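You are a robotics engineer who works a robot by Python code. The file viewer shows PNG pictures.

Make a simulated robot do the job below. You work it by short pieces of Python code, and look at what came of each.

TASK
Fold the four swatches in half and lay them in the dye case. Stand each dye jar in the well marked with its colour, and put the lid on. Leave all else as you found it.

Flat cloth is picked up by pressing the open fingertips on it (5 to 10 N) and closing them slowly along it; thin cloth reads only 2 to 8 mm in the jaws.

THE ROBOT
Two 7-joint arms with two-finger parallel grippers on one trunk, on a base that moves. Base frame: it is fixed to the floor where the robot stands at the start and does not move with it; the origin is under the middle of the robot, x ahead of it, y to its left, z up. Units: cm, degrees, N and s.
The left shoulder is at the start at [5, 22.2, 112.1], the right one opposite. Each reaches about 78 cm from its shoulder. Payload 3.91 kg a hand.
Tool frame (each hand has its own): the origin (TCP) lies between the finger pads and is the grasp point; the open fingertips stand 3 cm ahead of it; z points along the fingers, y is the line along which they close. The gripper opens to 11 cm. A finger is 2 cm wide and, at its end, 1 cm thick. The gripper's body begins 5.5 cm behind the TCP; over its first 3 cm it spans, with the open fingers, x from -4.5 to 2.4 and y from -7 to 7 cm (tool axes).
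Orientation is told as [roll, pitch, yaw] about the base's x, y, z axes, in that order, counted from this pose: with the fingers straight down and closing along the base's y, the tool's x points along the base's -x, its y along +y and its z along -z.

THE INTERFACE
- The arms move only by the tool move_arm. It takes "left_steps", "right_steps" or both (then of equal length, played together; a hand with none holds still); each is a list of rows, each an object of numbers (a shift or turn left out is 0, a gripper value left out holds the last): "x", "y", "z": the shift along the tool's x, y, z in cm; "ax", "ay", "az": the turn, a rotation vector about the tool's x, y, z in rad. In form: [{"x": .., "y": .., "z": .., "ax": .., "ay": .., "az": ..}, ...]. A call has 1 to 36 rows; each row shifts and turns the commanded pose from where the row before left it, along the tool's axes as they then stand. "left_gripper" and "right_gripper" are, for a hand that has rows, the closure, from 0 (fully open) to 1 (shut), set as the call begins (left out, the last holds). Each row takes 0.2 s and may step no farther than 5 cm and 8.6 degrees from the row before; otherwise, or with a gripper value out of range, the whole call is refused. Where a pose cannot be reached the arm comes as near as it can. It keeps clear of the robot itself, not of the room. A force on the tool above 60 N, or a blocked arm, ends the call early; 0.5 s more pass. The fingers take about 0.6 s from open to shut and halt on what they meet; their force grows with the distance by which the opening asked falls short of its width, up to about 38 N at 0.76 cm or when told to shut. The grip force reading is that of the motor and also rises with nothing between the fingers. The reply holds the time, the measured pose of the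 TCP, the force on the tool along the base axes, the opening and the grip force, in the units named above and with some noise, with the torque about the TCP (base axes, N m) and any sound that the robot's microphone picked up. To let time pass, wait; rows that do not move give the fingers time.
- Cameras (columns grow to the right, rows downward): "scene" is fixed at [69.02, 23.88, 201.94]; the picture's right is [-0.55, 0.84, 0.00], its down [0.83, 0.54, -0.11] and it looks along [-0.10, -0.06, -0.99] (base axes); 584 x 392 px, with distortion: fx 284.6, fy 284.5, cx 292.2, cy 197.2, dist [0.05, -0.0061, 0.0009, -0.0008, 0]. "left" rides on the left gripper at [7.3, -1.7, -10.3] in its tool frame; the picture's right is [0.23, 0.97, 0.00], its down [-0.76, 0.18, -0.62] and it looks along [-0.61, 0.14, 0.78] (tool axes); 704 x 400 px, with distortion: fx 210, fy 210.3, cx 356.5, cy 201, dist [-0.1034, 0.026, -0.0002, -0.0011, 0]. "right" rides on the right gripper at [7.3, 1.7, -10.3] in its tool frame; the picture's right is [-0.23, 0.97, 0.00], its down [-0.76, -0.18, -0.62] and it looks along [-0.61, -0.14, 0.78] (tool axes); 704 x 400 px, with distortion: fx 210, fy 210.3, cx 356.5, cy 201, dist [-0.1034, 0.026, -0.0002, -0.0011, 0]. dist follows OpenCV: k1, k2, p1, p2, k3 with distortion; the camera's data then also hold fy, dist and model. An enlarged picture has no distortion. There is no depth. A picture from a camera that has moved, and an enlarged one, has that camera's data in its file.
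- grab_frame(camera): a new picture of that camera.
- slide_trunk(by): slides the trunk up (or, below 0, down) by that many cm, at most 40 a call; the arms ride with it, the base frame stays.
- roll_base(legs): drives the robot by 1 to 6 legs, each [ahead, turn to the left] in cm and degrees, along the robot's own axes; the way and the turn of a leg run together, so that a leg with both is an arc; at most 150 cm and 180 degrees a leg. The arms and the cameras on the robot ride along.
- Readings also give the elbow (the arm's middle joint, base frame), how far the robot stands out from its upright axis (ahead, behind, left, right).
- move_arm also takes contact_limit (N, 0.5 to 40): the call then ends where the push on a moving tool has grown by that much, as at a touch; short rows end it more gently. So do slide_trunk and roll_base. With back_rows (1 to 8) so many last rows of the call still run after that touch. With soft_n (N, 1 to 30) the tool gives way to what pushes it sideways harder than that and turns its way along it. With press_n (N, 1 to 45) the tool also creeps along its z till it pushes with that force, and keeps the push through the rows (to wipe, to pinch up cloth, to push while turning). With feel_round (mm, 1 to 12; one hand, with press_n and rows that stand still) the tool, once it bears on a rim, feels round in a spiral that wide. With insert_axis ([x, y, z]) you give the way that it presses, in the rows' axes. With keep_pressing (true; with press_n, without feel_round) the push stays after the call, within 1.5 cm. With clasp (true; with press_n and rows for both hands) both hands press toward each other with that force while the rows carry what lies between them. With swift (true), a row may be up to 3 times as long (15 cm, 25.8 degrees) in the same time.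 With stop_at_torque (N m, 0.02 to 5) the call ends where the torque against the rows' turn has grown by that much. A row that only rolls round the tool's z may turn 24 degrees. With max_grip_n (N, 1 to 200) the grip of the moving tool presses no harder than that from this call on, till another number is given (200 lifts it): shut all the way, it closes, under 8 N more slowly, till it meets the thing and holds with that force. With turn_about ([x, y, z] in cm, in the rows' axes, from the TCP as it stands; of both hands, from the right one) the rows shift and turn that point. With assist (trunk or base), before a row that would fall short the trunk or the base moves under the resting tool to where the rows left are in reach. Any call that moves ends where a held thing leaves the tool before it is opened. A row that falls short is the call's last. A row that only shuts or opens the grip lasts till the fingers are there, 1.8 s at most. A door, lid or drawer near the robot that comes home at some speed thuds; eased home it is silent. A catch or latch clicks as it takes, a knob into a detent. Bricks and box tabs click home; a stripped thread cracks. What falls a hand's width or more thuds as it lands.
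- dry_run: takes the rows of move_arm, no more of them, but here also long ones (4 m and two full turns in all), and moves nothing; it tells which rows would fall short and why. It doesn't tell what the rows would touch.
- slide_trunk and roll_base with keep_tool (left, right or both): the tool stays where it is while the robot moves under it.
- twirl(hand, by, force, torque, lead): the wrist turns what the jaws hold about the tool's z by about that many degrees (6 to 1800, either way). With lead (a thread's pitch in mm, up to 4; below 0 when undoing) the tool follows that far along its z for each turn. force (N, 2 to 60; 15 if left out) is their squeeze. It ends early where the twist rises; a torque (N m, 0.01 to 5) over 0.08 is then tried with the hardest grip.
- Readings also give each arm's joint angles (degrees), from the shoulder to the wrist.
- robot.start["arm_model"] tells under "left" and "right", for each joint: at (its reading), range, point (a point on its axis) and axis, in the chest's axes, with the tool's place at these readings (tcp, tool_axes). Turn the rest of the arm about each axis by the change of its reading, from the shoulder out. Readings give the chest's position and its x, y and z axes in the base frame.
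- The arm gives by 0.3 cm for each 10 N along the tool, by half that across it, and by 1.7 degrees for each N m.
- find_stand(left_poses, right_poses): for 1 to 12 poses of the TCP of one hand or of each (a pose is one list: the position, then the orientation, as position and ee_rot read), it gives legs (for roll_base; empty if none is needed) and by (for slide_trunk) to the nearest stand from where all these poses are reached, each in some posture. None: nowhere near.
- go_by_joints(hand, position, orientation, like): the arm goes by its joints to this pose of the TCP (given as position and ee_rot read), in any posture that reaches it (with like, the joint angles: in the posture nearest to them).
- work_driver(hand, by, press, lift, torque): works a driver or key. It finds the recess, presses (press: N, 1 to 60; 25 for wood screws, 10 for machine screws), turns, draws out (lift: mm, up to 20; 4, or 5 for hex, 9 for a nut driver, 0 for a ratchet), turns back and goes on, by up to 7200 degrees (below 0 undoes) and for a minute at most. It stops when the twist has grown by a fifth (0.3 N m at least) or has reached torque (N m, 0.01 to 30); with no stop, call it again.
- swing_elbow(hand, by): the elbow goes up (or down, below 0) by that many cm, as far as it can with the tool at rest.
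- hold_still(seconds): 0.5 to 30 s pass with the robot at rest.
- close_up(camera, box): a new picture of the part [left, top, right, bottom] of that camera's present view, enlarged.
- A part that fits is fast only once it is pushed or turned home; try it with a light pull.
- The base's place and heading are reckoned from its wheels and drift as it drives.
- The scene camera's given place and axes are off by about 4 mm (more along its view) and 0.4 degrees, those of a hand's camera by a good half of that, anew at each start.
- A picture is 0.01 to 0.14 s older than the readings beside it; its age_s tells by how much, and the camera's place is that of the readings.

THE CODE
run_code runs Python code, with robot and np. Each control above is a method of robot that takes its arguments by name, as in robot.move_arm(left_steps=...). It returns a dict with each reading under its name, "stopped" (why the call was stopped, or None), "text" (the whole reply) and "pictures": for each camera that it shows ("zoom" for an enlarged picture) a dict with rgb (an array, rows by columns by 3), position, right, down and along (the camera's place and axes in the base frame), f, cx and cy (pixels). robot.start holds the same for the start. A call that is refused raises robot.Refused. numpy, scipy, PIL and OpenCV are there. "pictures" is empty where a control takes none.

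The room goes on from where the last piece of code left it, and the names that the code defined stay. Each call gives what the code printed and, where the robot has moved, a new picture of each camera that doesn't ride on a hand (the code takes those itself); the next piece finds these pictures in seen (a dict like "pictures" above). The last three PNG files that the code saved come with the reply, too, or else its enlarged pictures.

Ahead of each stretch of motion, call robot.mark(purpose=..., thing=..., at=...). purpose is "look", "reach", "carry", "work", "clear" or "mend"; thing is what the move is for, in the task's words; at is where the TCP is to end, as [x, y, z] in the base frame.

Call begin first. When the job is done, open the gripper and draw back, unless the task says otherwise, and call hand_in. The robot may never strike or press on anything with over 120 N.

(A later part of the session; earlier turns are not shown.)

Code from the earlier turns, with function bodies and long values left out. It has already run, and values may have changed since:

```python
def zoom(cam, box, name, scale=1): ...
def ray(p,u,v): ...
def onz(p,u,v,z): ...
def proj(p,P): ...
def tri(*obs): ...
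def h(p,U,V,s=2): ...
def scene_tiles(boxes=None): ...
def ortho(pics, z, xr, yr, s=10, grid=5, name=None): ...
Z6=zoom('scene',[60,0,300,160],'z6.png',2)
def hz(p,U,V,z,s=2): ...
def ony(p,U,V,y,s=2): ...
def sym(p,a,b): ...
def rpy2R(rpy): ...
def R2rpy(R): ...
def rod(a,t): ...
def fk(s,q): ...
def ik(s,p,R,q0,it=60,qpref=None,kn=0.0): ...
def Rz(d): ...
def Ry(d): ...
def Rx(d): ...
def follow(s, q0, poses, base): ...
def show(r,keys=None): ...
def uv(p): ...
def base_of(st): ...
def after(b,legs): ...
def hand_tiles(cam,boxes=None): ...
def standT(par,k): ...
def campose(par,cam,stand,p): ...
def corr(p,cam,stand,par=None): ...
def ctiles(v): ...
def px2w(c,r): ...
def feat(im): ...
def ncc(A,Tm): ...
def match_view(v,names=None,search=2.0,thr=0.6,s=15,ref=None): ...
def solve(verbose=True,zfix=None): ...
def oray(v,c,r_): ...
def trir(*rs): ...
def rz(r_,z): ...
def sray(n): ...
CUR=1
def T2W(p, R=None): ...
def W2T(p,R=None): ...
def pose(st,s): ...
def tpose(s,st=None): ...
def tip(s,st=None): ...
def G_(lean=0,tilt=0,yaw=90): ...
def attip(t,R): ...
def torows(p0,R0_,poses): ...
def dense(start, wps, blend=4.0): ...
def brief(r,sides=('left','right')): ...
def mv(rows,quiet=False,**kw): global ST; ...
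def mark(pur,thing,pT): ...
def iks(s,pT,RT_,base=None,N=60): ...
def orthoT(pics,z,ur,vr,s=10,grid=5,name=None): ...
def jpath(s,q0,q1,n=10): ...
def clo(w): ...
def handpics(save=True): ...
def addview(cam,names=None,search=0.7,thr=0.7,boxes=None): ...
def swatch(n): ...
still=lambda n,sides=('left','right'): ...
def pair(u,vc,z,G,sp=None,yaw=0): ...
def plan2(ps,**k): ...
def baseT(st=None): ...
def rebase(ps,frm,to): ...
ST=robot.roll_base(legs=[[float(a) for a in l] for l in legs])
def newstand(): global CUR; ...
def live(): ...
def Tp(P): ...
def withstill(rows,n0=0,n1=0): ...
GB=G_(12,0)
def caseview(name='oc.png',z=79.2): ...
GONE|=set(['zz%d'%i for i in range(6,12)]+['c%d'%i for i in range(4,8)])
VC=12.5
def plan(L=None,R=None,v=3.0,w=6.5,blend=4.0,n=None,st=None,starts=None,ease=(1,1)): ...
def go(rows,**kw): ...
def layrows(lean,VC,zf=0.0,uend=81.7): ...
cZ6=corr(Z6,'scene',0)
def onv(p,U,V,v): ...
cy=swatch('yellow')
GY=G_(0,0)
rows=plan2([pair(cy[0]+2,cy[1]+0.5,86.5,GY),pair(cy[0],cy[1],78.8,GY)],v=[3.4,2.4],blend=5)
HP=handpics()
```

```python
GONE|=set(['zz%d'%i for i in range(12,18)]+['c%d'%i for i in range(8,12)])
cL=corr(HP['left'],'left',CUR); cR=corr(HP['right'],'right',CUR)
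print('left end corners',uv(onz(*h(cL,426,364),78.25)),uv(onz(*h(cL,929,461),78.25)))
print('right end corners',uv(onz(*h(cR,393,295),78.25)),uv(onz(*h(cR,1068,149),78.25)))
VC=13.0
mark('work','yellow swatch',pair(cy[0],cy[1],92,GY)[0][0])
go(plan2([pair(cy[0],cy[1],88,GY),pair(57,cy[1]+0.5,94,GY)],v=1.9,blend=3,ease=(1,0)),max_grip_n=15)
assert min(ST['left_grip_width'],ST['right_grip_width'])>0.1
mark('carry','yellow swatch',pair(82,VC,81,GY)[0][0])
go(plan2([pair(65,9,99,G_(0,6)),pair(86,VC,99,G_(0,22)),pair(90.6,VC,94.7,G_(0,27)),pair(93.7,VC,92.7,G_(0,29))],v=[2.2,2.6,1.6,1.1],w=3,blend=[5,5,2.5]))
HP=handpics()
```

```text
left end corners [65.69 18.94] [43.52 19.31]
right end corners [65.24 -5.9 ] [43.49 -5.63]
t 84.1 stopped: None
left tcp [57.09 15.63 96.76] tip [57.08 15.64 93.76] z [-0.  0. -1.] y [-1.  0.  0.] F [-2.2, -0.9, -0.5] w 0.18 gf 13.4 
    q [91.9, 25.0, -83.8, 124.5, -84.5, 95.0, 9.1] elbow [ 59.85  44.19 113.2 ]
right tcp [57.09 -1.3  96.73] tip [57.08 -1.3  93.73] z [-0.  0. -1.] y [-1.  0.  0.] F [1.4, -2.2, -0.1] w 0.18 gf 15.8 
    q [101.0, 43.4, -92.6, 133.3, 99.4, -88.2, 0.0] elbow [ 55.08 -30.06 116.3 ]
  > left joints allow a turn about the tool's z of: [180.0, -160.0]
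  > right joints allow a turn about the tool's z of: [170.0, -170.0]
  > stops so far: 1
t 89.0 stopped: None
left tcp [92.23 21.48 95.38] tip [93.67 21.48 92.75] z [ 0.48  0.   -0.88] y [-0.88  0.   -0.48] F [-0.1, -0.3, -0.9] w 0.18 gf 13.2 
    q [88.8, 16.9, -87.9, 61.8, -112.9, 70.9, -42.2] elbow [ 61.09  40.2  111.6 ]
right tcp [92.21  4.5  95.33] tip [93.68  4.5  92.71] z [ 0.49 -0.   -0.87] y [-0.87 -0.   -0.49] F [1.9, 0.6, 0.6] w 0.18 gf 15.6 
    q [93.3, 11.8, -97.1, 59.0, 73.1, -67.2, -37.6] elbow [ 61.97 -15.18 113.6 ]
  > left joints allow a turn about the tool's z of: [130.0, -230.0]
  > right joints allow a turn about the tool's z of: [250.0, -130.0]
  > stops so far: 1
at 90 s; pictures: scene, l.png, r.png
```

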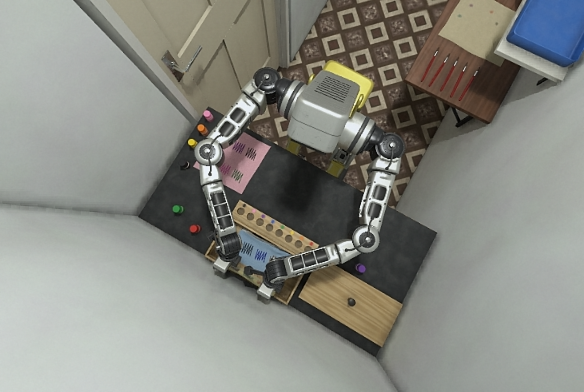

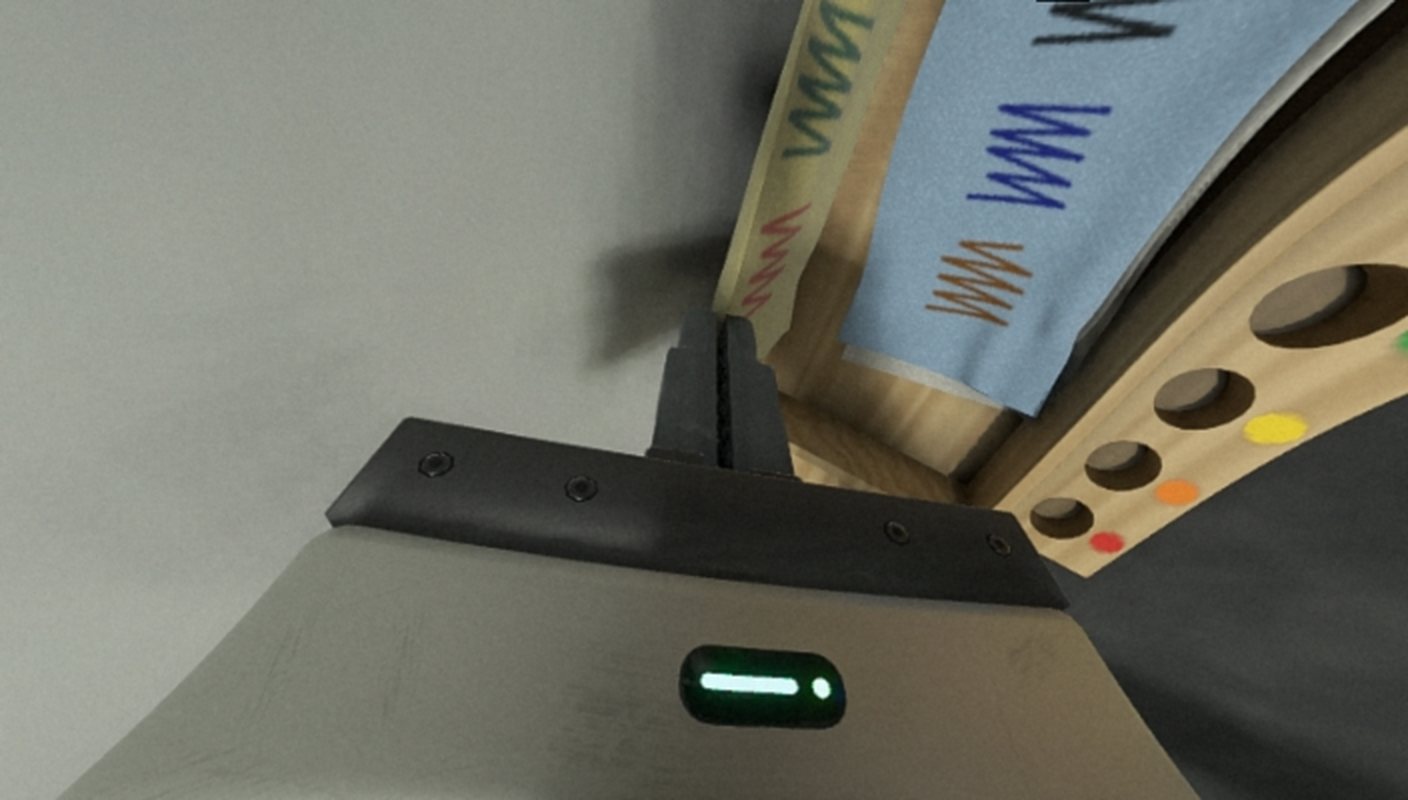

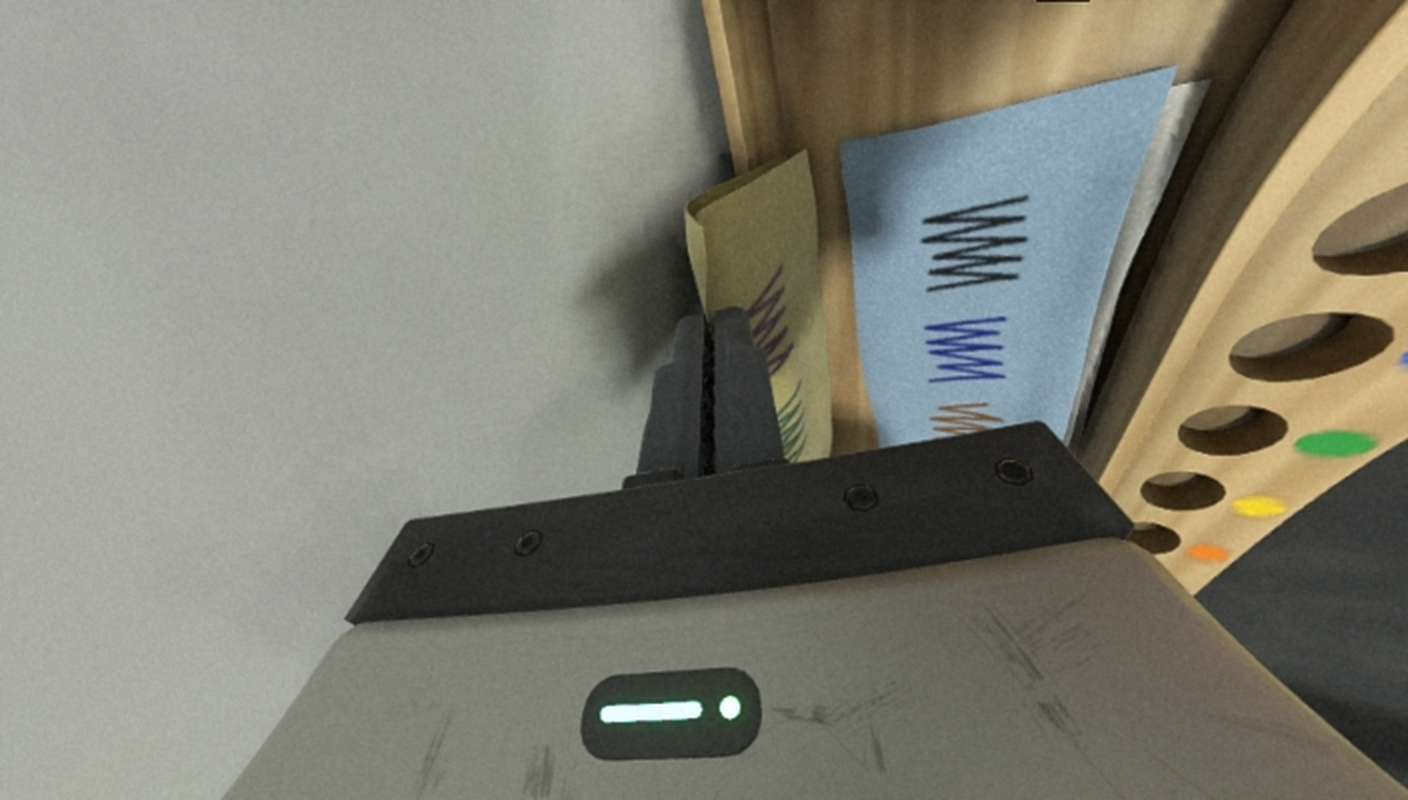

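```python
go(layrows(0,VC,zf=0.4,uend=82.0))
HP=handpics()
_=caseview()
```

```text
t 93.6 stopped: None
left tcp [81.97 21.39 84.19] tip [82.04 21.38 81.19] z [ 0.03 -0.   -1.  ] y [-1.    0.   -0.03] F [-1.1, -0.2, -0.5] w 0.18 gf 13.9 
    q [79.1, 18.4, -89.0, 65.0, -99.3, 82.3, -43.2] elbow [ 60.44  40.94 106.8 ]
right tcp [81.96  4.57 84.4 ] tip [82.02  4.58 81.4 ] z [ 0.02  0.   -1.  ] y [-1.    0.01 -0.02] F [1.1, -1.7, -0.4] w 0.18 gf 16.0 
    q [83.2, 12.9, -96.4, 61.4, 87.1, -79.1, -40.0] elbow [ 61.63 -15.76 108.5 ]
  > left joints allow a turn about the tool's z of: [130.0, -220.0]
  > right joints allow a turn about the tool's z of: [210.0, -130.0]
  > stops so far: 1
at 94 s; pictures: scene, l.png, r.png, oc.png
```

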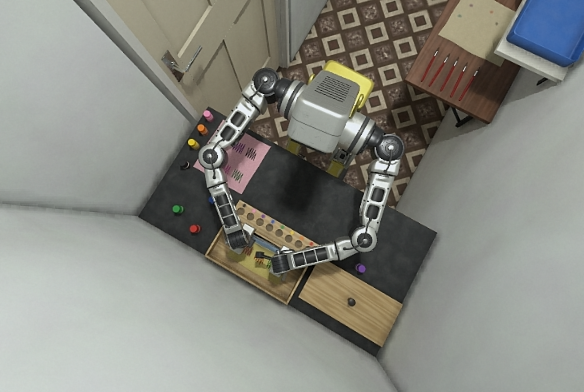

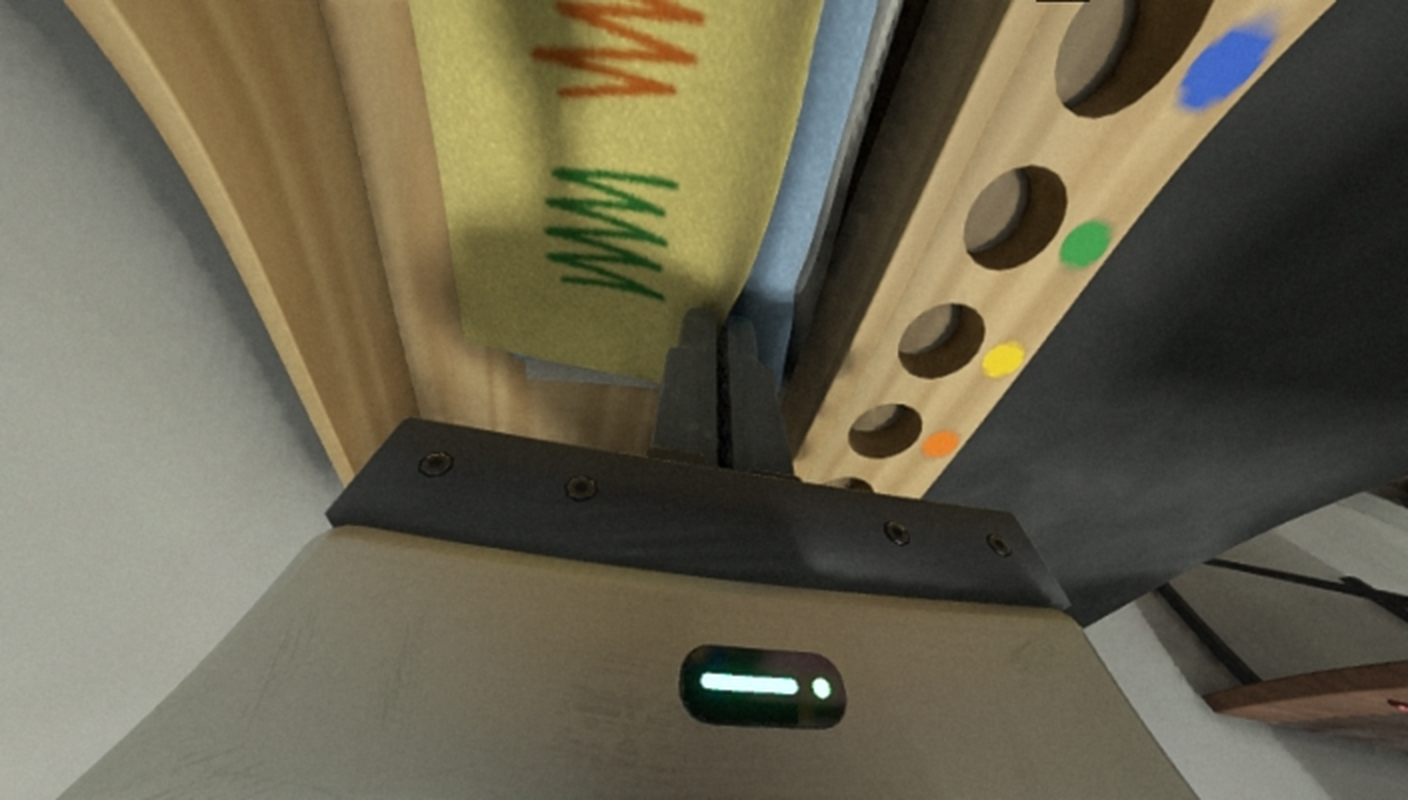

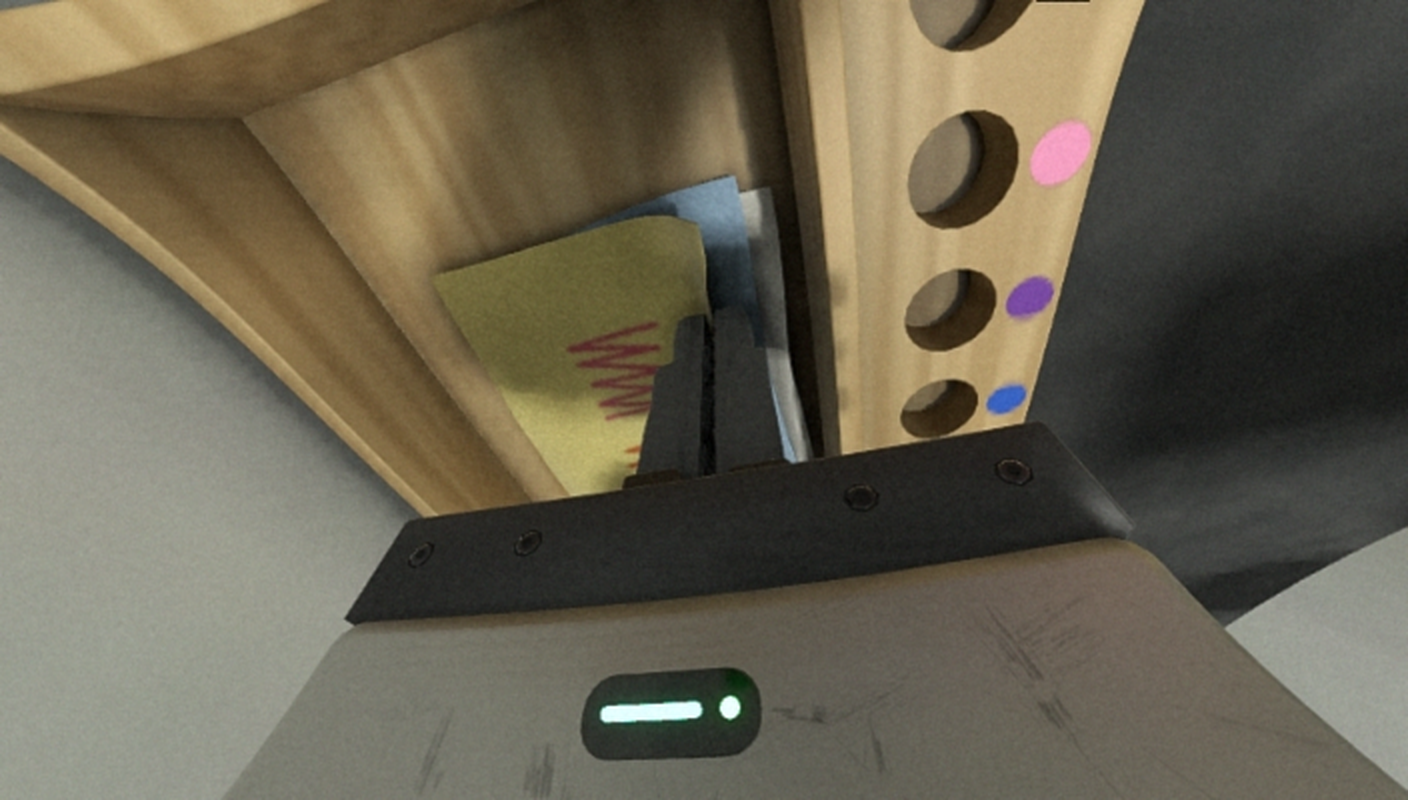

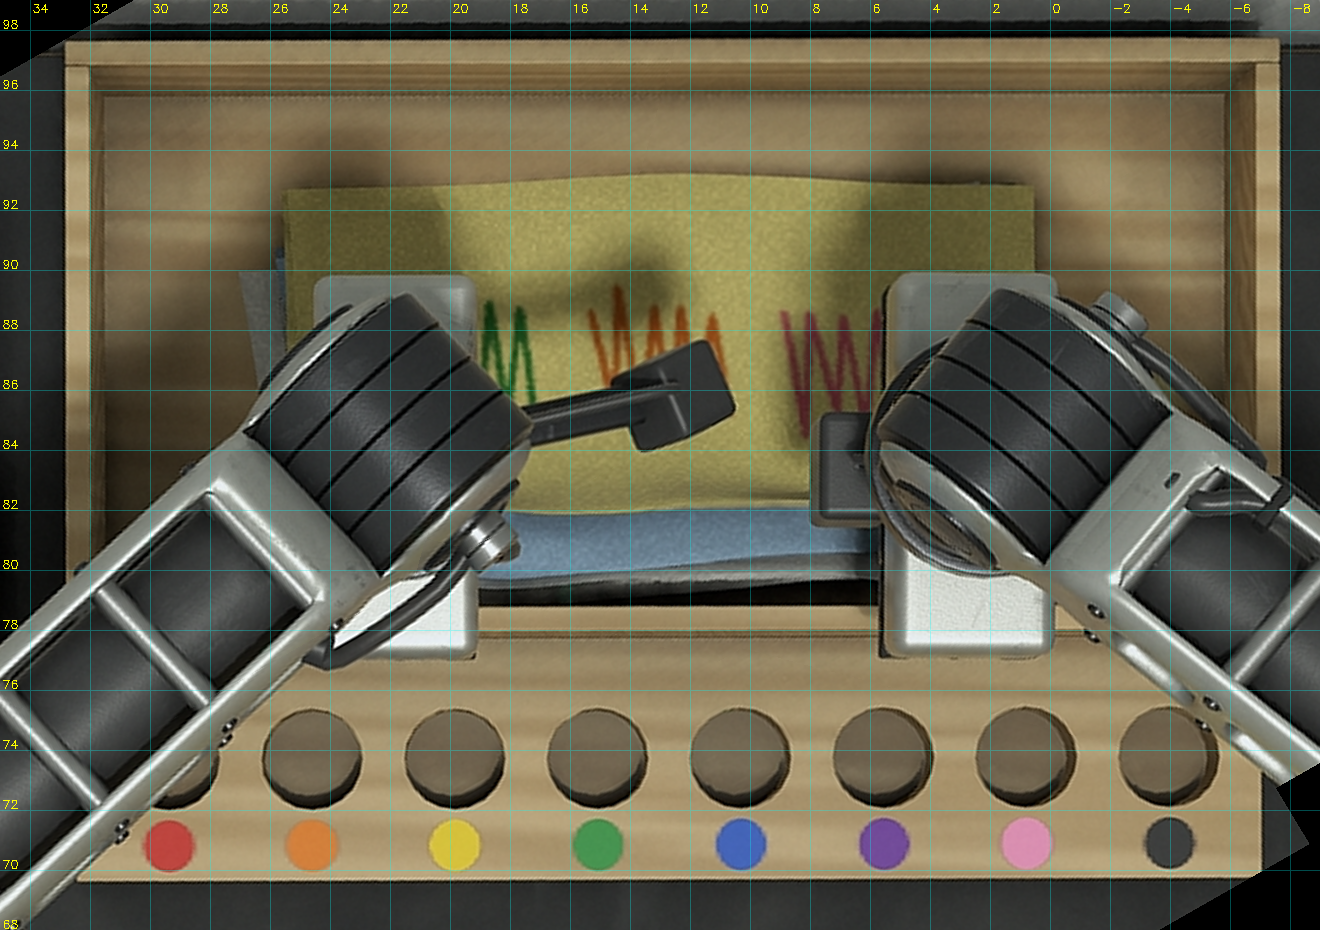

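```python
mark('clear','yellow swatch',pair(80,VC,88,GY)[0][0])
rows=plan2([pair(81.6,VC,85.4,G_(0,0)),pair(79.5,VC-1,88,G_(-2,0))],v=2.0,blend=1.5)
go(withstill(rows,2),left_gripper=clo(1.3),right_gripper=clo(1.3))
cp=swatch('pink'); print(cp)
def swivels(s,pT,R_,base=None,N=50):
    o=iks(s,pT,R_,base,N)
    o=[a for a in o if a[1][1]<90 and (a[1][5]<0)==(s=='right')]
    o.sort(key=lambda a:a[2][2]); last=-1e9
    for a in o:
        if a[2][2]-last>2: print('  ',s,round(a[0]),a[1],a[2]); last=a[2][2]
for lean in (-15,-22):
    print(lean)
    ps=pair(cp[0],cp[1],78.4,G_(lean,0))
    for s,p in zip(('left','right'),ps): swivels(s,*p,N=80)
```

```text
t 95.9 stopped: None
left tcp [79.52 20.6  91.03] tip [79.52 20.5  88.03] z [ 0.   -0.03 -1.  ] y [-1.   -0.01  0.  ] F [-2.4, -1.0, -0.1] w 1.29 gf 0.0 
    q [84.5, 22.0, -85.5, 74.8, -94.4, 89.5, -37.3] elbow [ 60.26  42.76 109.7 ]
right tcp [79.53  3.69 90.97] tip [79.52  3.58 87.97] z [-0.01 -0.04 -1.  ] y [-1.   -0.    0.01] F [1.2, -1.4, -0.3] w 1.29 gf 0.0 
    q [90.3, 17.3, -95.2, 71.9, 90.9, -87.1, -35.1] elbow [ 61.48 -17.95 112.3 ]
  > left joints allow a turn about the tool's z of: [130.0, -210.0]
  > right joints allow a turn about the tool's z of: [210.0, -130.0]
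  > stops so far: 1
[ 54.86 -20.12]
-15
   left 4 [  41.79  -19.44  -73.96   81.24 -141.53   93.17   -5.44] [50.89 21.64 92.23]
   left 6 [  51.67  -17.47  -82.34   81.24 -130.31   86.29    1.65] [54.16 22.55 95.28]
   left 6 [  58.82  -16.92  -88.45   81.24 -122.75   80.61    5.89] [56.09 22.82 97.91]
   left 6 [  64.46  -16.99  -93.27   81.26 -117.01   75.78    8.73] [ 57.3   22.79 100.18]
   left 5 [  73.16  -18.02 -100.69   81.23 -108.28   67.82   12.21] [ 58.59  22.33 103.93]
   left 4 [  78.29  -19.13 -105.04   81.25 -103.09   62.86   13.75] [ 59.01  21.83 106.22]
   left 2 [  84.5   -20.98 -110.24   81.24  -96.53   56.64   14.98] [ 59.13  21.   109.01]
   right 3 [  12.7   -18.22   41.12  130.23  -36.26 -112.17 -149.86] [40.14 -3.09 84.65]
   right 3 [ -16.31   47.98    8.12  130.21   36.32 -112.12  -69.36] [ 28.91 -33.52  92.82]
   right 10 [ -18.24   58.61    4.28  130.21   43.87 -105.02  -60.49] [ 29.65 -36.7   97.07]
   right 14 [  7.38  86.65 -35.54 130.2   57.85 -82.14 -42.1 ] [ 34.58 -40.83 109.63]
   right 6 [ 109.93   86.91 -140.51  130.2    59.59  -77.72  -39.37] [ 35.82 -40.83 111.83]
   right 4 [107.59 -19.02 138.13 130.21 -65.39 -33.61 153.46] [ 60.04  -2.59 119.52]
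   right 2 [114.   -11.25 144.81 130.21 -61.52 -24.43 144.06] [ 59.92  -6.36 122.77]
-22
   left 2 [  24.71  -20.56  -61.15   87.09 -158.31   95.33  -19.64] [44.48 21.23 87.95]
   left 8 [  37.35  -15.26  -71.58   87.11 -143.94   88.76   -7.76] [49.81 23.69 90.26]
   left 10 [  45.34  -13.18  -78.31   87.1  -135.9    83.43   -1.43] [52.76 24.68 92.54]
   left 11 [  53.05  -12.07  -84.88   87.1  -128.76   77.63    3.93] [55.21 25.21 95.2 ]
   left 11 [  63.94  -11.98  -94.2    87.11 -119.36   68.52   10.35] [57.9  25.27 99.56]
   left 10 [  69.32  -12.58  -98.8    87.09 -114.88   63.66   13.07] [ 58.84  24.99 101.91]
   left 9 [  76.05  -13.94 -104.51   87.09 -109.28   57.27   16.04] [ 59.64  24.36 104.96]
   left 6 [  86.49  -17.39 -113.25   87.09 -100.22   46.67   19.58] [ 59.94  22.77 109.81]
   left 3 [  91.23  -19.5  -117.13   87.09  -95.72   41.59   20.6 ] [ 59.67  21.8  111.98]
   right 4 [   2.84  -12.65   29.45  131.45  -33.86 -111.45 -137.64] [35.57 -5.62 83.17]
   right 3 [ -13.22   54.41   -2.58  131.43   33.11 -112.01  -60.57] [ 30.53 -35.36  94.91]
   right 9 [ -11.31   64.05   -8.98  131.43   40.02 -106.06  -52.11] [ 31.9  -37.83  98.86]
   right 13 [  0.51  76.53 -26.61 131.42  47.56 -96.75 -42.23] [ 34.45 -39.92 104.51]
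   right 13 [ 61.08  83.4  -92.25 131.41  52.86 -87.48 -34.52] [ 37.28 -40.51 109.62]
   right 13 [  98.82   81.26 -132.3   131.41   54.87  -83.04  -31.26] [ 38.71 -40.35 111.89]
   right 2 [109.74 -20.57 144.47 131.42 -52.22 -23.21 144.53] [ 59.51  -1.66 120.32]
at 96 s; pictures: scene
```

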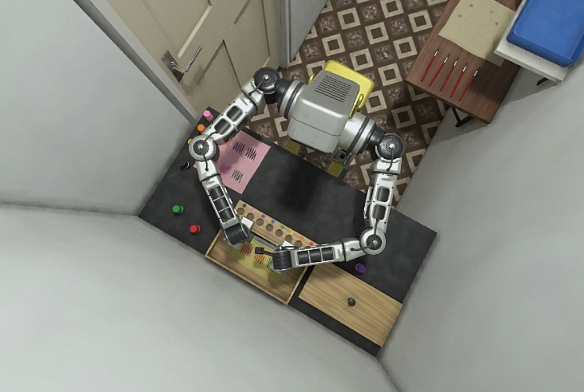

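```python
bT=baseT(); legs=[[-6.5,-35.4],[-4.2,0]]; print(after(bT,legs))
mark('reach','pink swatch',pair(cp[0],cp[1],78.3,GY)[0][0])
ST=robot.roll_base(legs=legs)
brief(ST); print(baseT())
newstand()
va=addview('left',live(),search=1.2); vb=addview('right',live(),search=1.2); solve(False)
for v in (va,vb): v['obs']=match_view(v,live(),search=0.5,thr=0.7)
solve(); print(baseT())
HP=handpics()
_=caseview()
```

```text
[ 17.72  15.31 -35.04]
t 98.8 stopped: None
left tcp [65.64 -7.88 91.02] tip [65.58 -7.96 88.02] z [-0.02 -0.03 -1.  ] y [-0.81  0.59  0.  ] F [-0.8, 0.0, 0.3] w 1.29 gf 0.0 
    q [84.4, 22.1, -85.5, 74.7, -94.4, 89.5, -37.9] elbow [ 63.26  21.31 109.7 ]
right tcp [ 55.61 -21.5   91.01] tip [ 55.53 -21.58  88.01] z [-0.03 -0.03 -1.  ] y [-0.81  0.59  0.01] F [0.6, -0.6, -0.2] w 1.29 gf 0.0 
    q [90.3, 17.2, -95.1, 71.8, 90.9, -87.2, -35.1] elbow [ 28.24 -28.2  112.3 ]
  > stops so far: 1
[ 17.83  15.35 -36.01]
left 3 mean shift [-0.31 -0.23]
right 6 mean shift [-0.39 -0.23]
[('left', 0, 18, 0.034, 0.075), ('right', 0, 8, 0.038, 0.06), ('left', 1, 18, 0.03, 0.053), ('right', 1, 24, 0.051, 0.143), ('left', 1, 5, 0.035, 0.048), ('right', 1, 19, 0.055, 0.089), ('left', 2, 6, 0.037, 0.065), ('right', 2, 11, 0.058, 0.108), ('left', 3, 3, 0.026, 0.043), ('right', 3, 6, 0.022, 0.046)]
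{'scene': array([ 0.3 , -0.36, -0.73,  0.14, -0.08, -0.11]), 'left': array([-0.03,  0.08, -0.12,  0.04, -0.12, -0.1 ]), 'right': array([-0.02, -0.07,  0.25,  0.01, -0.15, -0.24]), 'stand': {0: array([0., 0., 0.]), 1: array([-0.29, -0.33, -0.26]), 2: array([-0.34, -0.16, -0.2 ]), 3: array([-0.15, -0.18,  0.22])}, 'z': {'table': np.float64(78.2761238482558), 'rack': np.float64(81.02200202416846)}}
sd {'scene': array([0.24, 0.3 , 0.18, 0.13, 0.1 , 0.06]), 'left': array([0.06, 0.12, 0.12, 0.1 , 0.06, 0.05]), 'right': array([0.06, 0.13, 0.11, 0.08, 0.06, 0.05]), 'stand': {0: array([0., 0., 0.]), 1: array([0.04, 0.06, 0.06]), 2: array([0.09, 0.11, 0.12]), 3: array([0.08, 0.09, 0.12])}, 'z': {'table': np.float64(0.15977155435676815), 'rack': np.float64(0.16364665397746397)}}
[ 17.97  15.28 -35.58]
at 99 s; pictures: scene, l.png, r.png, oc.png
```

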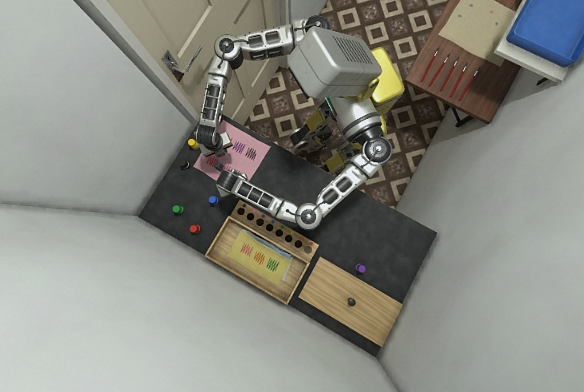

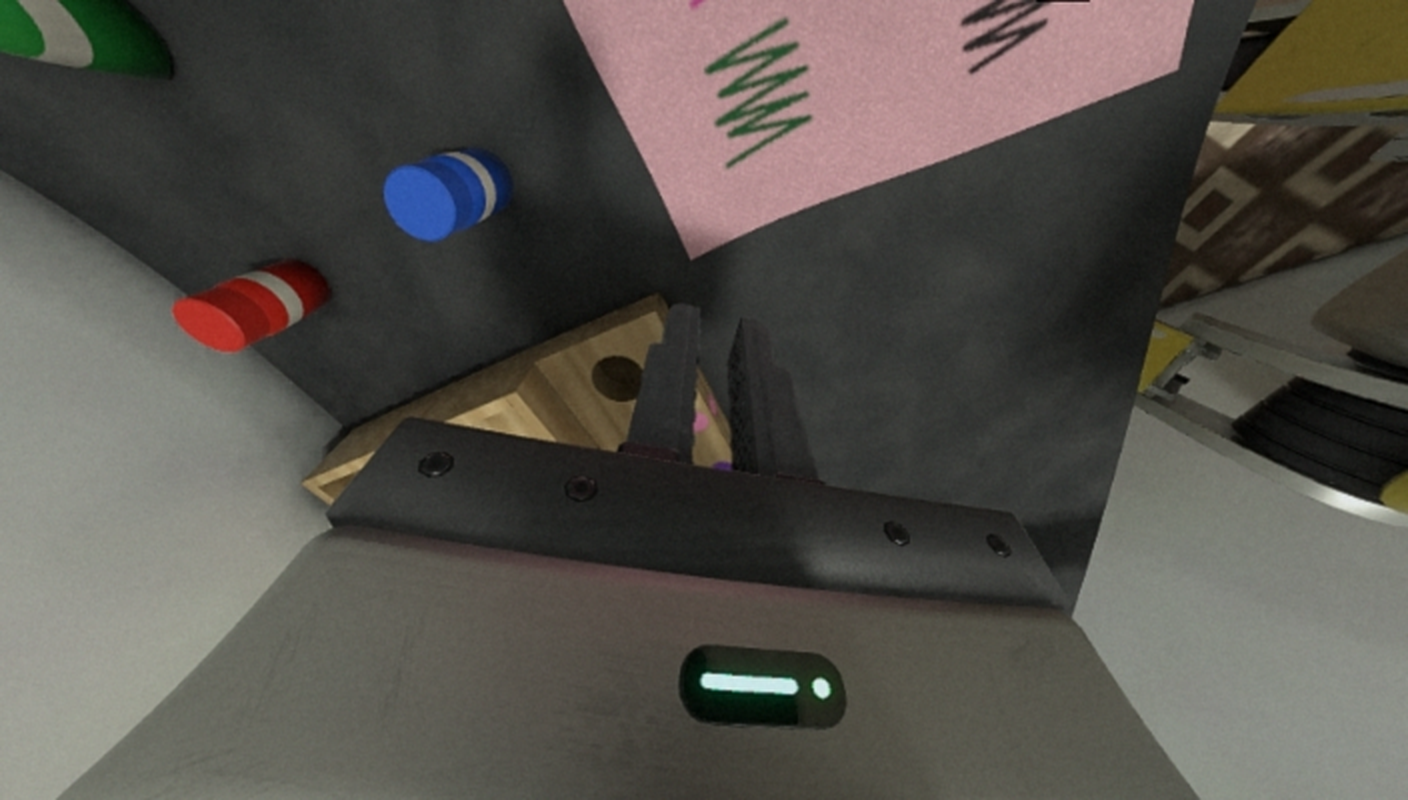

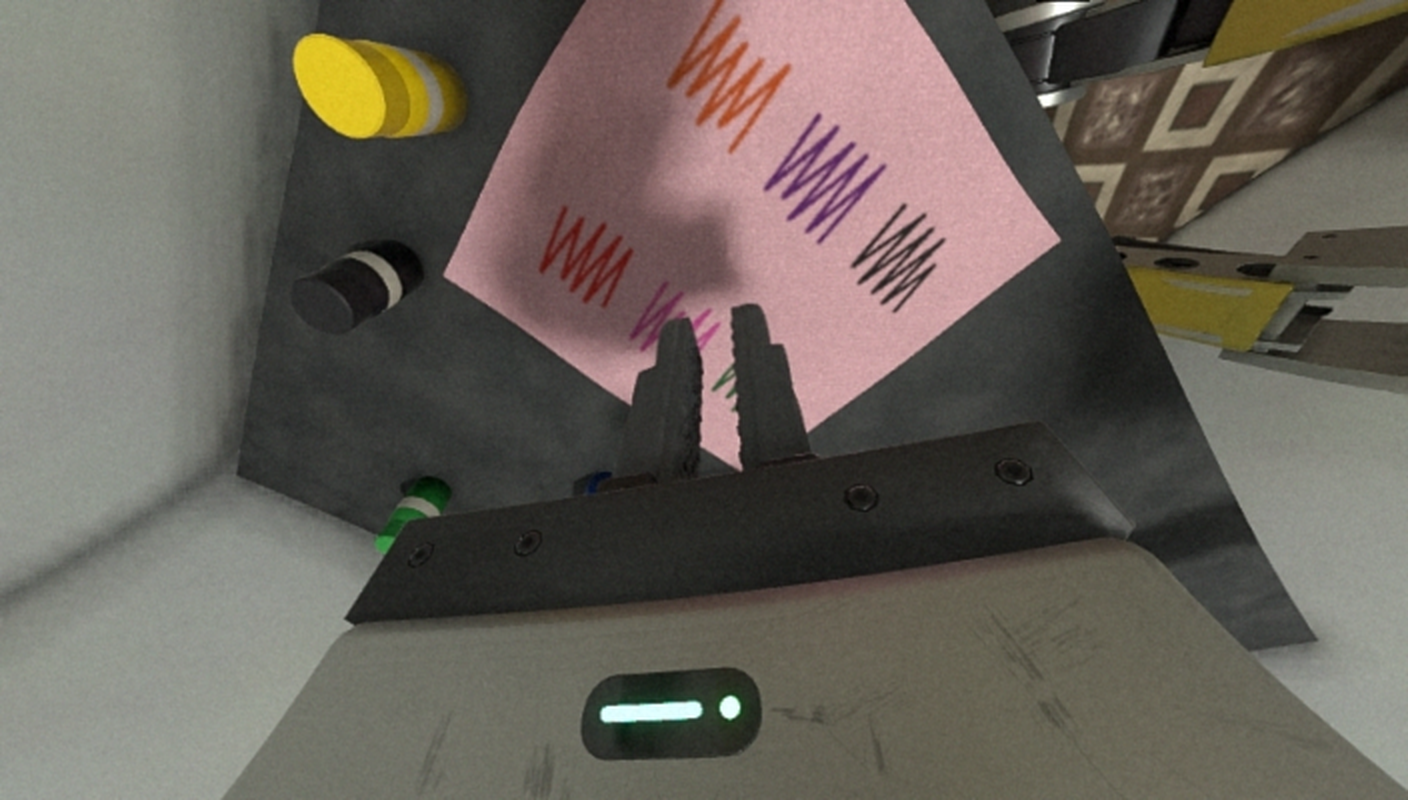

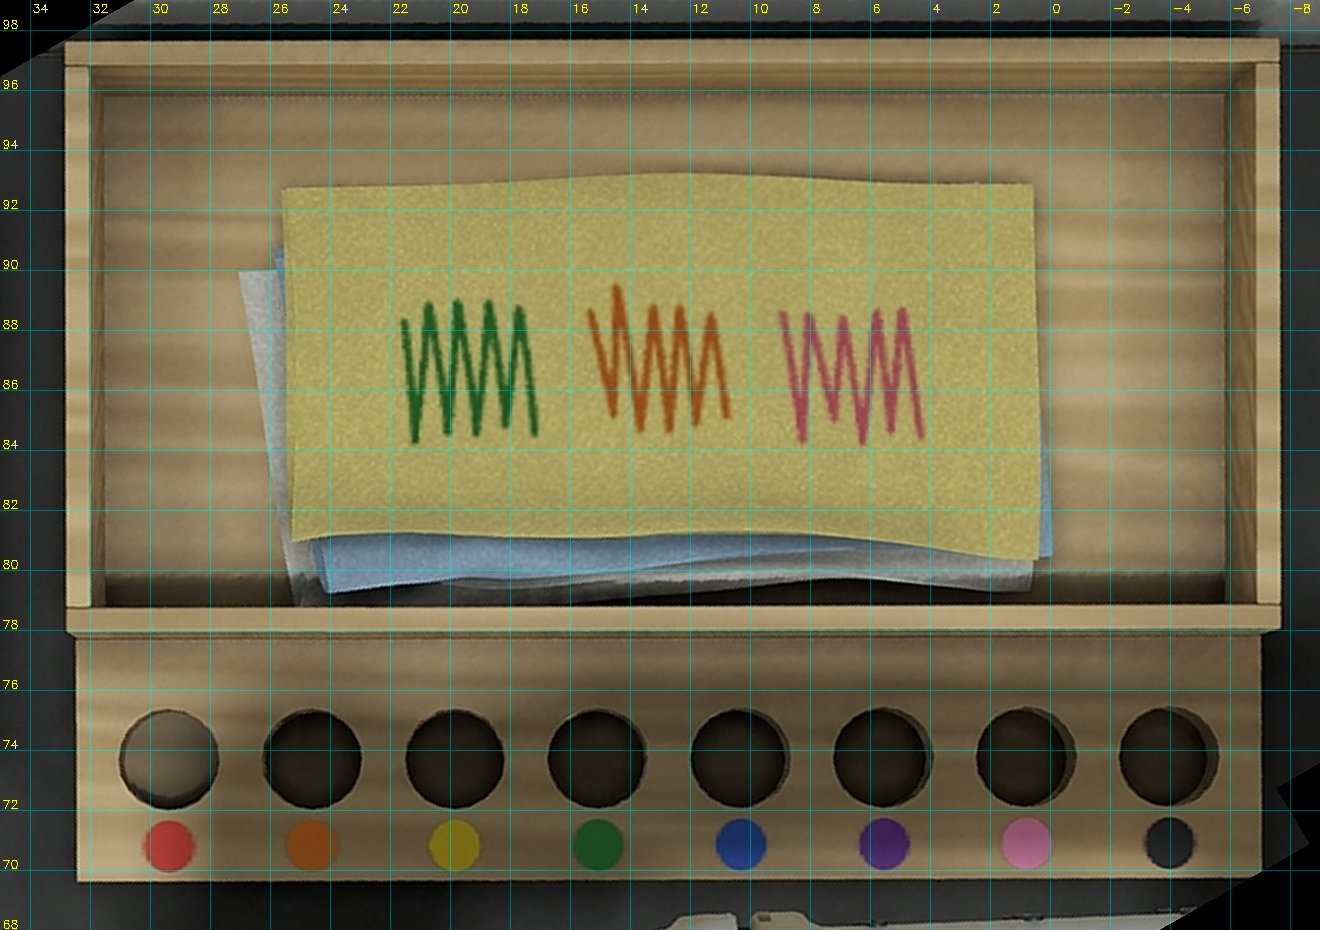

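```python
cp=swatch('pink'); print(cp)
mark('reach','pink swatch',pair(cp[0],cp[1],78.3,GY)[0][0])
rows=plan2([pair(cp[0]+0.5,cp[1]+0.8,84,GY,yaw=-3),pair(cp[0],cp[1],78.8,GY)],v=[2.6,2.0],w=5,blend=3)
go(rows,left_gripper=clo(4.6),right_gripper=clo(4.6))
mark('work','pink swatch',pair(cp[0],cp[1],78.3,GY)[0][0])
mv(still(4),press_n=8,keep_pressing=True)
mv(still(8),press_n=8,left_gripper=1,right_gripper=1,max_grip_n=7.5)
HP=handpics()
```

```text
[ 54.87 -20.12]
t 101.5 stopped: None
left tcp [ 54.84 -11.66  81.78] tip [ 54.84 -11.65  78.78] z [ 0.    0.01 -1.  ] y [-1.    0.01  0.  ] F [-1.4, -0.4, 0.6] w 4.59 gf 0.1 
    q [75.1, 10.0, -91.2, 78.1, -103.6, 83.6, 14.3] elbow [ 60.14  16.37 104.6 ]
right tcp [ 54.9  -28.54  81.73] tip [ 54.9  -28.54  78.73] z [-0.  0. -1.] y [-1.  0.  0.] F [1.1, -1.9, 0.1] w 4.59 gf 0.1 
    q [81.0, 20.9, -97.4, 61.0, 87.8, -76.7, -84.5] elbow [ 26.84 -29.18 107.5 ]
  > left joints allow a turn about the tool's z of: [180.0, -160.0]
  > right joints allow a turn about the tool's z of: [250.0, -80.0]
  > stops so far: 1
t 102.8 stopped: None
left tcp [ 54.83 -11.64  81.1 ] tip [ 54.83 -11.65  78.1 ] z [ 0. -0. -1.] y [-1.  0. -0.] F [-0.8, 1.5, 8.0] w 4.59 gf 0.1 
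    q [74.4, 9.9, -91.5, 77.5, -104.2, 82.7, 14.2] elbow [ 60.04  16.37 104.2 ]
right tcp [ 54.88 -28.52  81.24] tip [ 54.9  -28.52  78.24] z [ 0. -0. -1.] y [-1.  0. -0.] F [0.4, -2.4, 8.8] w 4.59 gf 0.0 
    q [80.2, 20.7, -97.4, 60.5, 87.3, -76.0, -84.7] elbow [ 26.95 -29.08 107.1 ]
  > left joints allow a turn about the tool's z of: [180.0, -160.0]
  > right joints allow a turn about the tool's z of: [260.0, -80.0]
  > stops so far: 1
t 107.8 stopped: None
left tcp [ 54.85 -11.73  81.1 ] tip [ 54.86 -11.75  78.1 ] z [ 0.   -0.01 -1.  ] y [-1.  0. -0.] F [-0.8, 1.2, 9.3] w 0.21 gf 8.5 
    q [74.4, 9.9, -91.5, 77.4, -104.3, 82.5, 14.2] elbow [ 60.04  16.37 104.2 ]
right tcp [ 54.88 -28.5   81.24] tip [ 54.89 -28.51  78.24] z [ 0.01 -0.   -1.  ] y [-1.    0.   -0.01] F [-1.2, -1.4, 8.5] w 0.72 gf 7.1 
    q [80.1, 20.9, -97.1, 60.8, 86.9, -76.1, -84.7] elbow [ 26.84 -29.18 107.1 ]
  > left joints allow a turn about the tool's z of: [180.0, -160.0]
  > right joints allow a turn about the tool's z of: [260.0, -80.0]
  > stops so far: 1
at 108 s; pictures: scene, l.png, r.png
```

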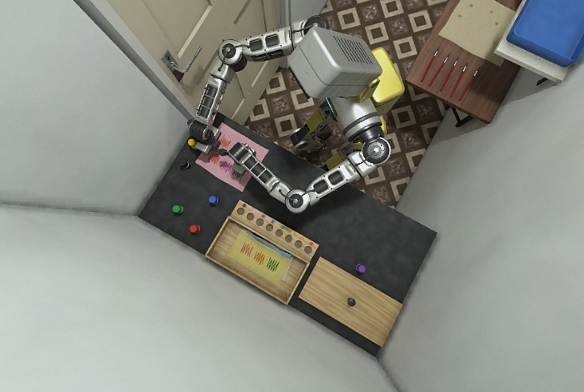

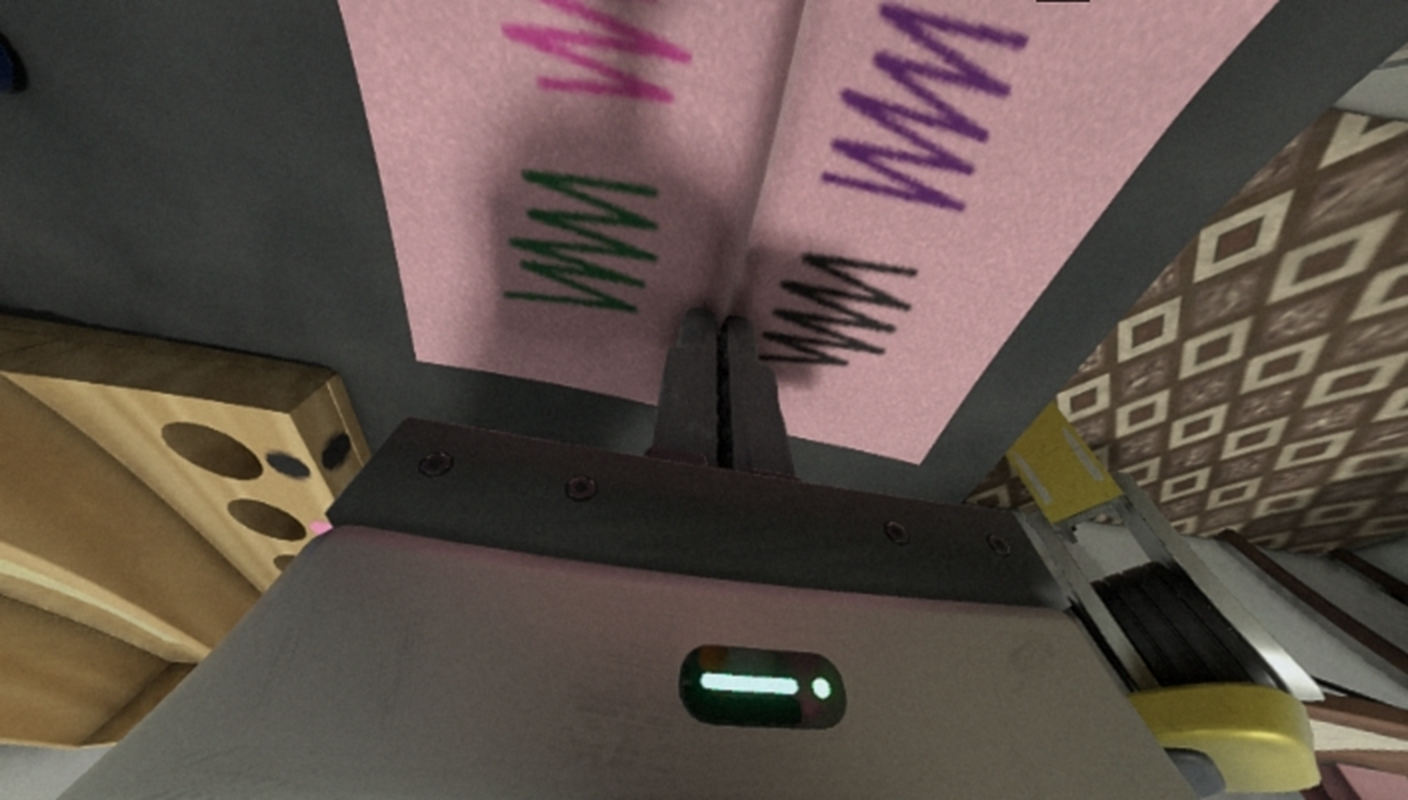

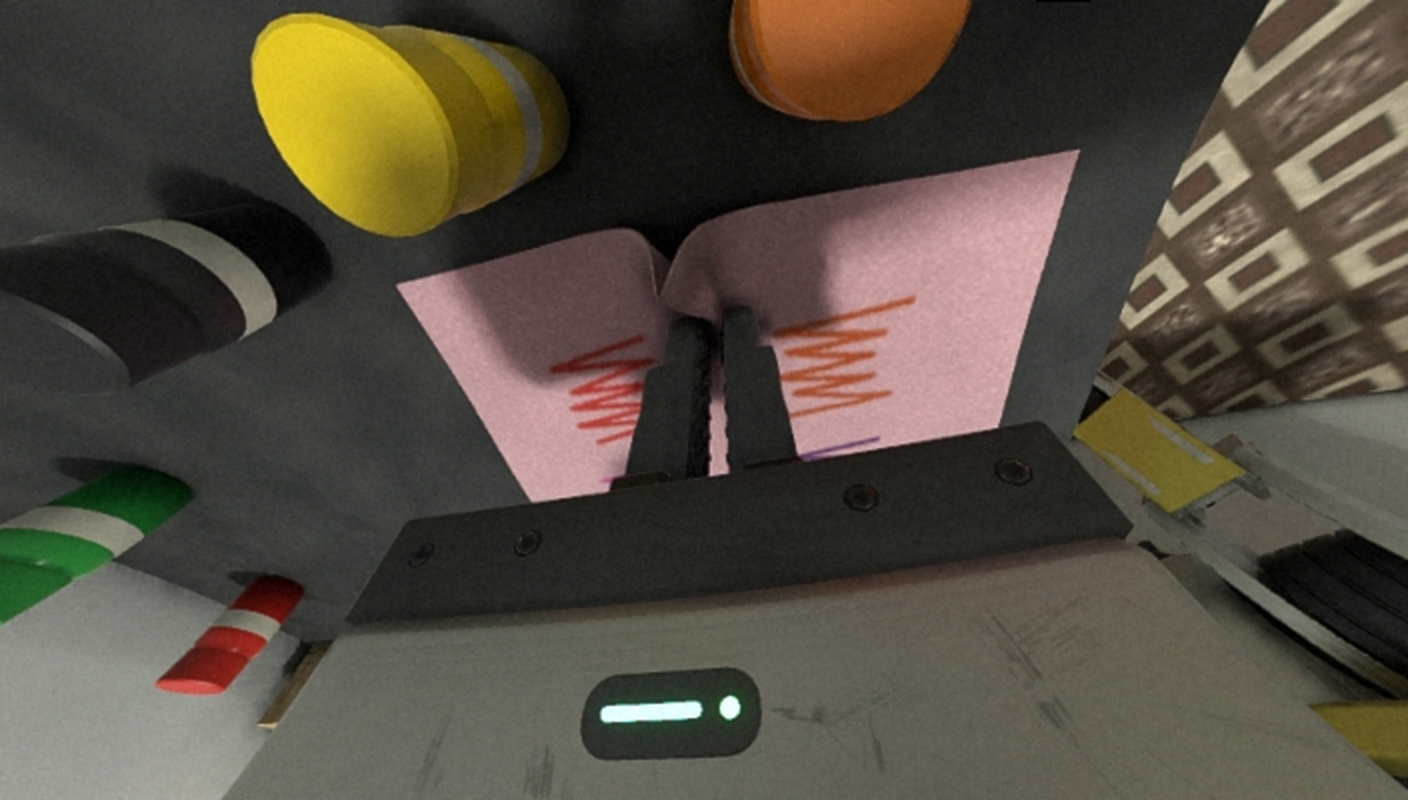

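```python
mv(still(3),left_gripper=1,right_gripper=1,max_grip_n=15)
HP=handpics()
```

```text
t 108.5 stopped: None
left tcp [ 54.85 -11.73  81.1 ] tip [ 54.86 -11.75  78.1 ] z [ 0.   -0.01 -1.  ] y [-1.  0. -0.] F [-0.4, 1.2, 10.0] w 0.18 gf 16.3 
    q [74.4, 9.9, -91.5, 77.5, -104.4, 82.5, 14.3] elbow [ 60.04  16.37 104.2 ]
right tcp [ 54.82 -28.51  81.24] tip [ 54.84 -28.51  78.24] z [ 0.01 -0.   -1.  ] y [-1.   -0.   -0.01] F [-0.7, -0.7, 8.5] w 0.21 gf 13.2 
    q [80.1, 21.1, -97.1, 61.2, 86.8, -75.9, -84.5] elbow [ 26.74 -29.17 107.1 ]
  > left joints allow a turn about the tool's z of: [180.0, -160.0]
  > right joints allow a turn about the tool's z of: [260.0, -80.0]
  > stops so far: 1
at 109 s; pictures: scene, l.png, r.png
```

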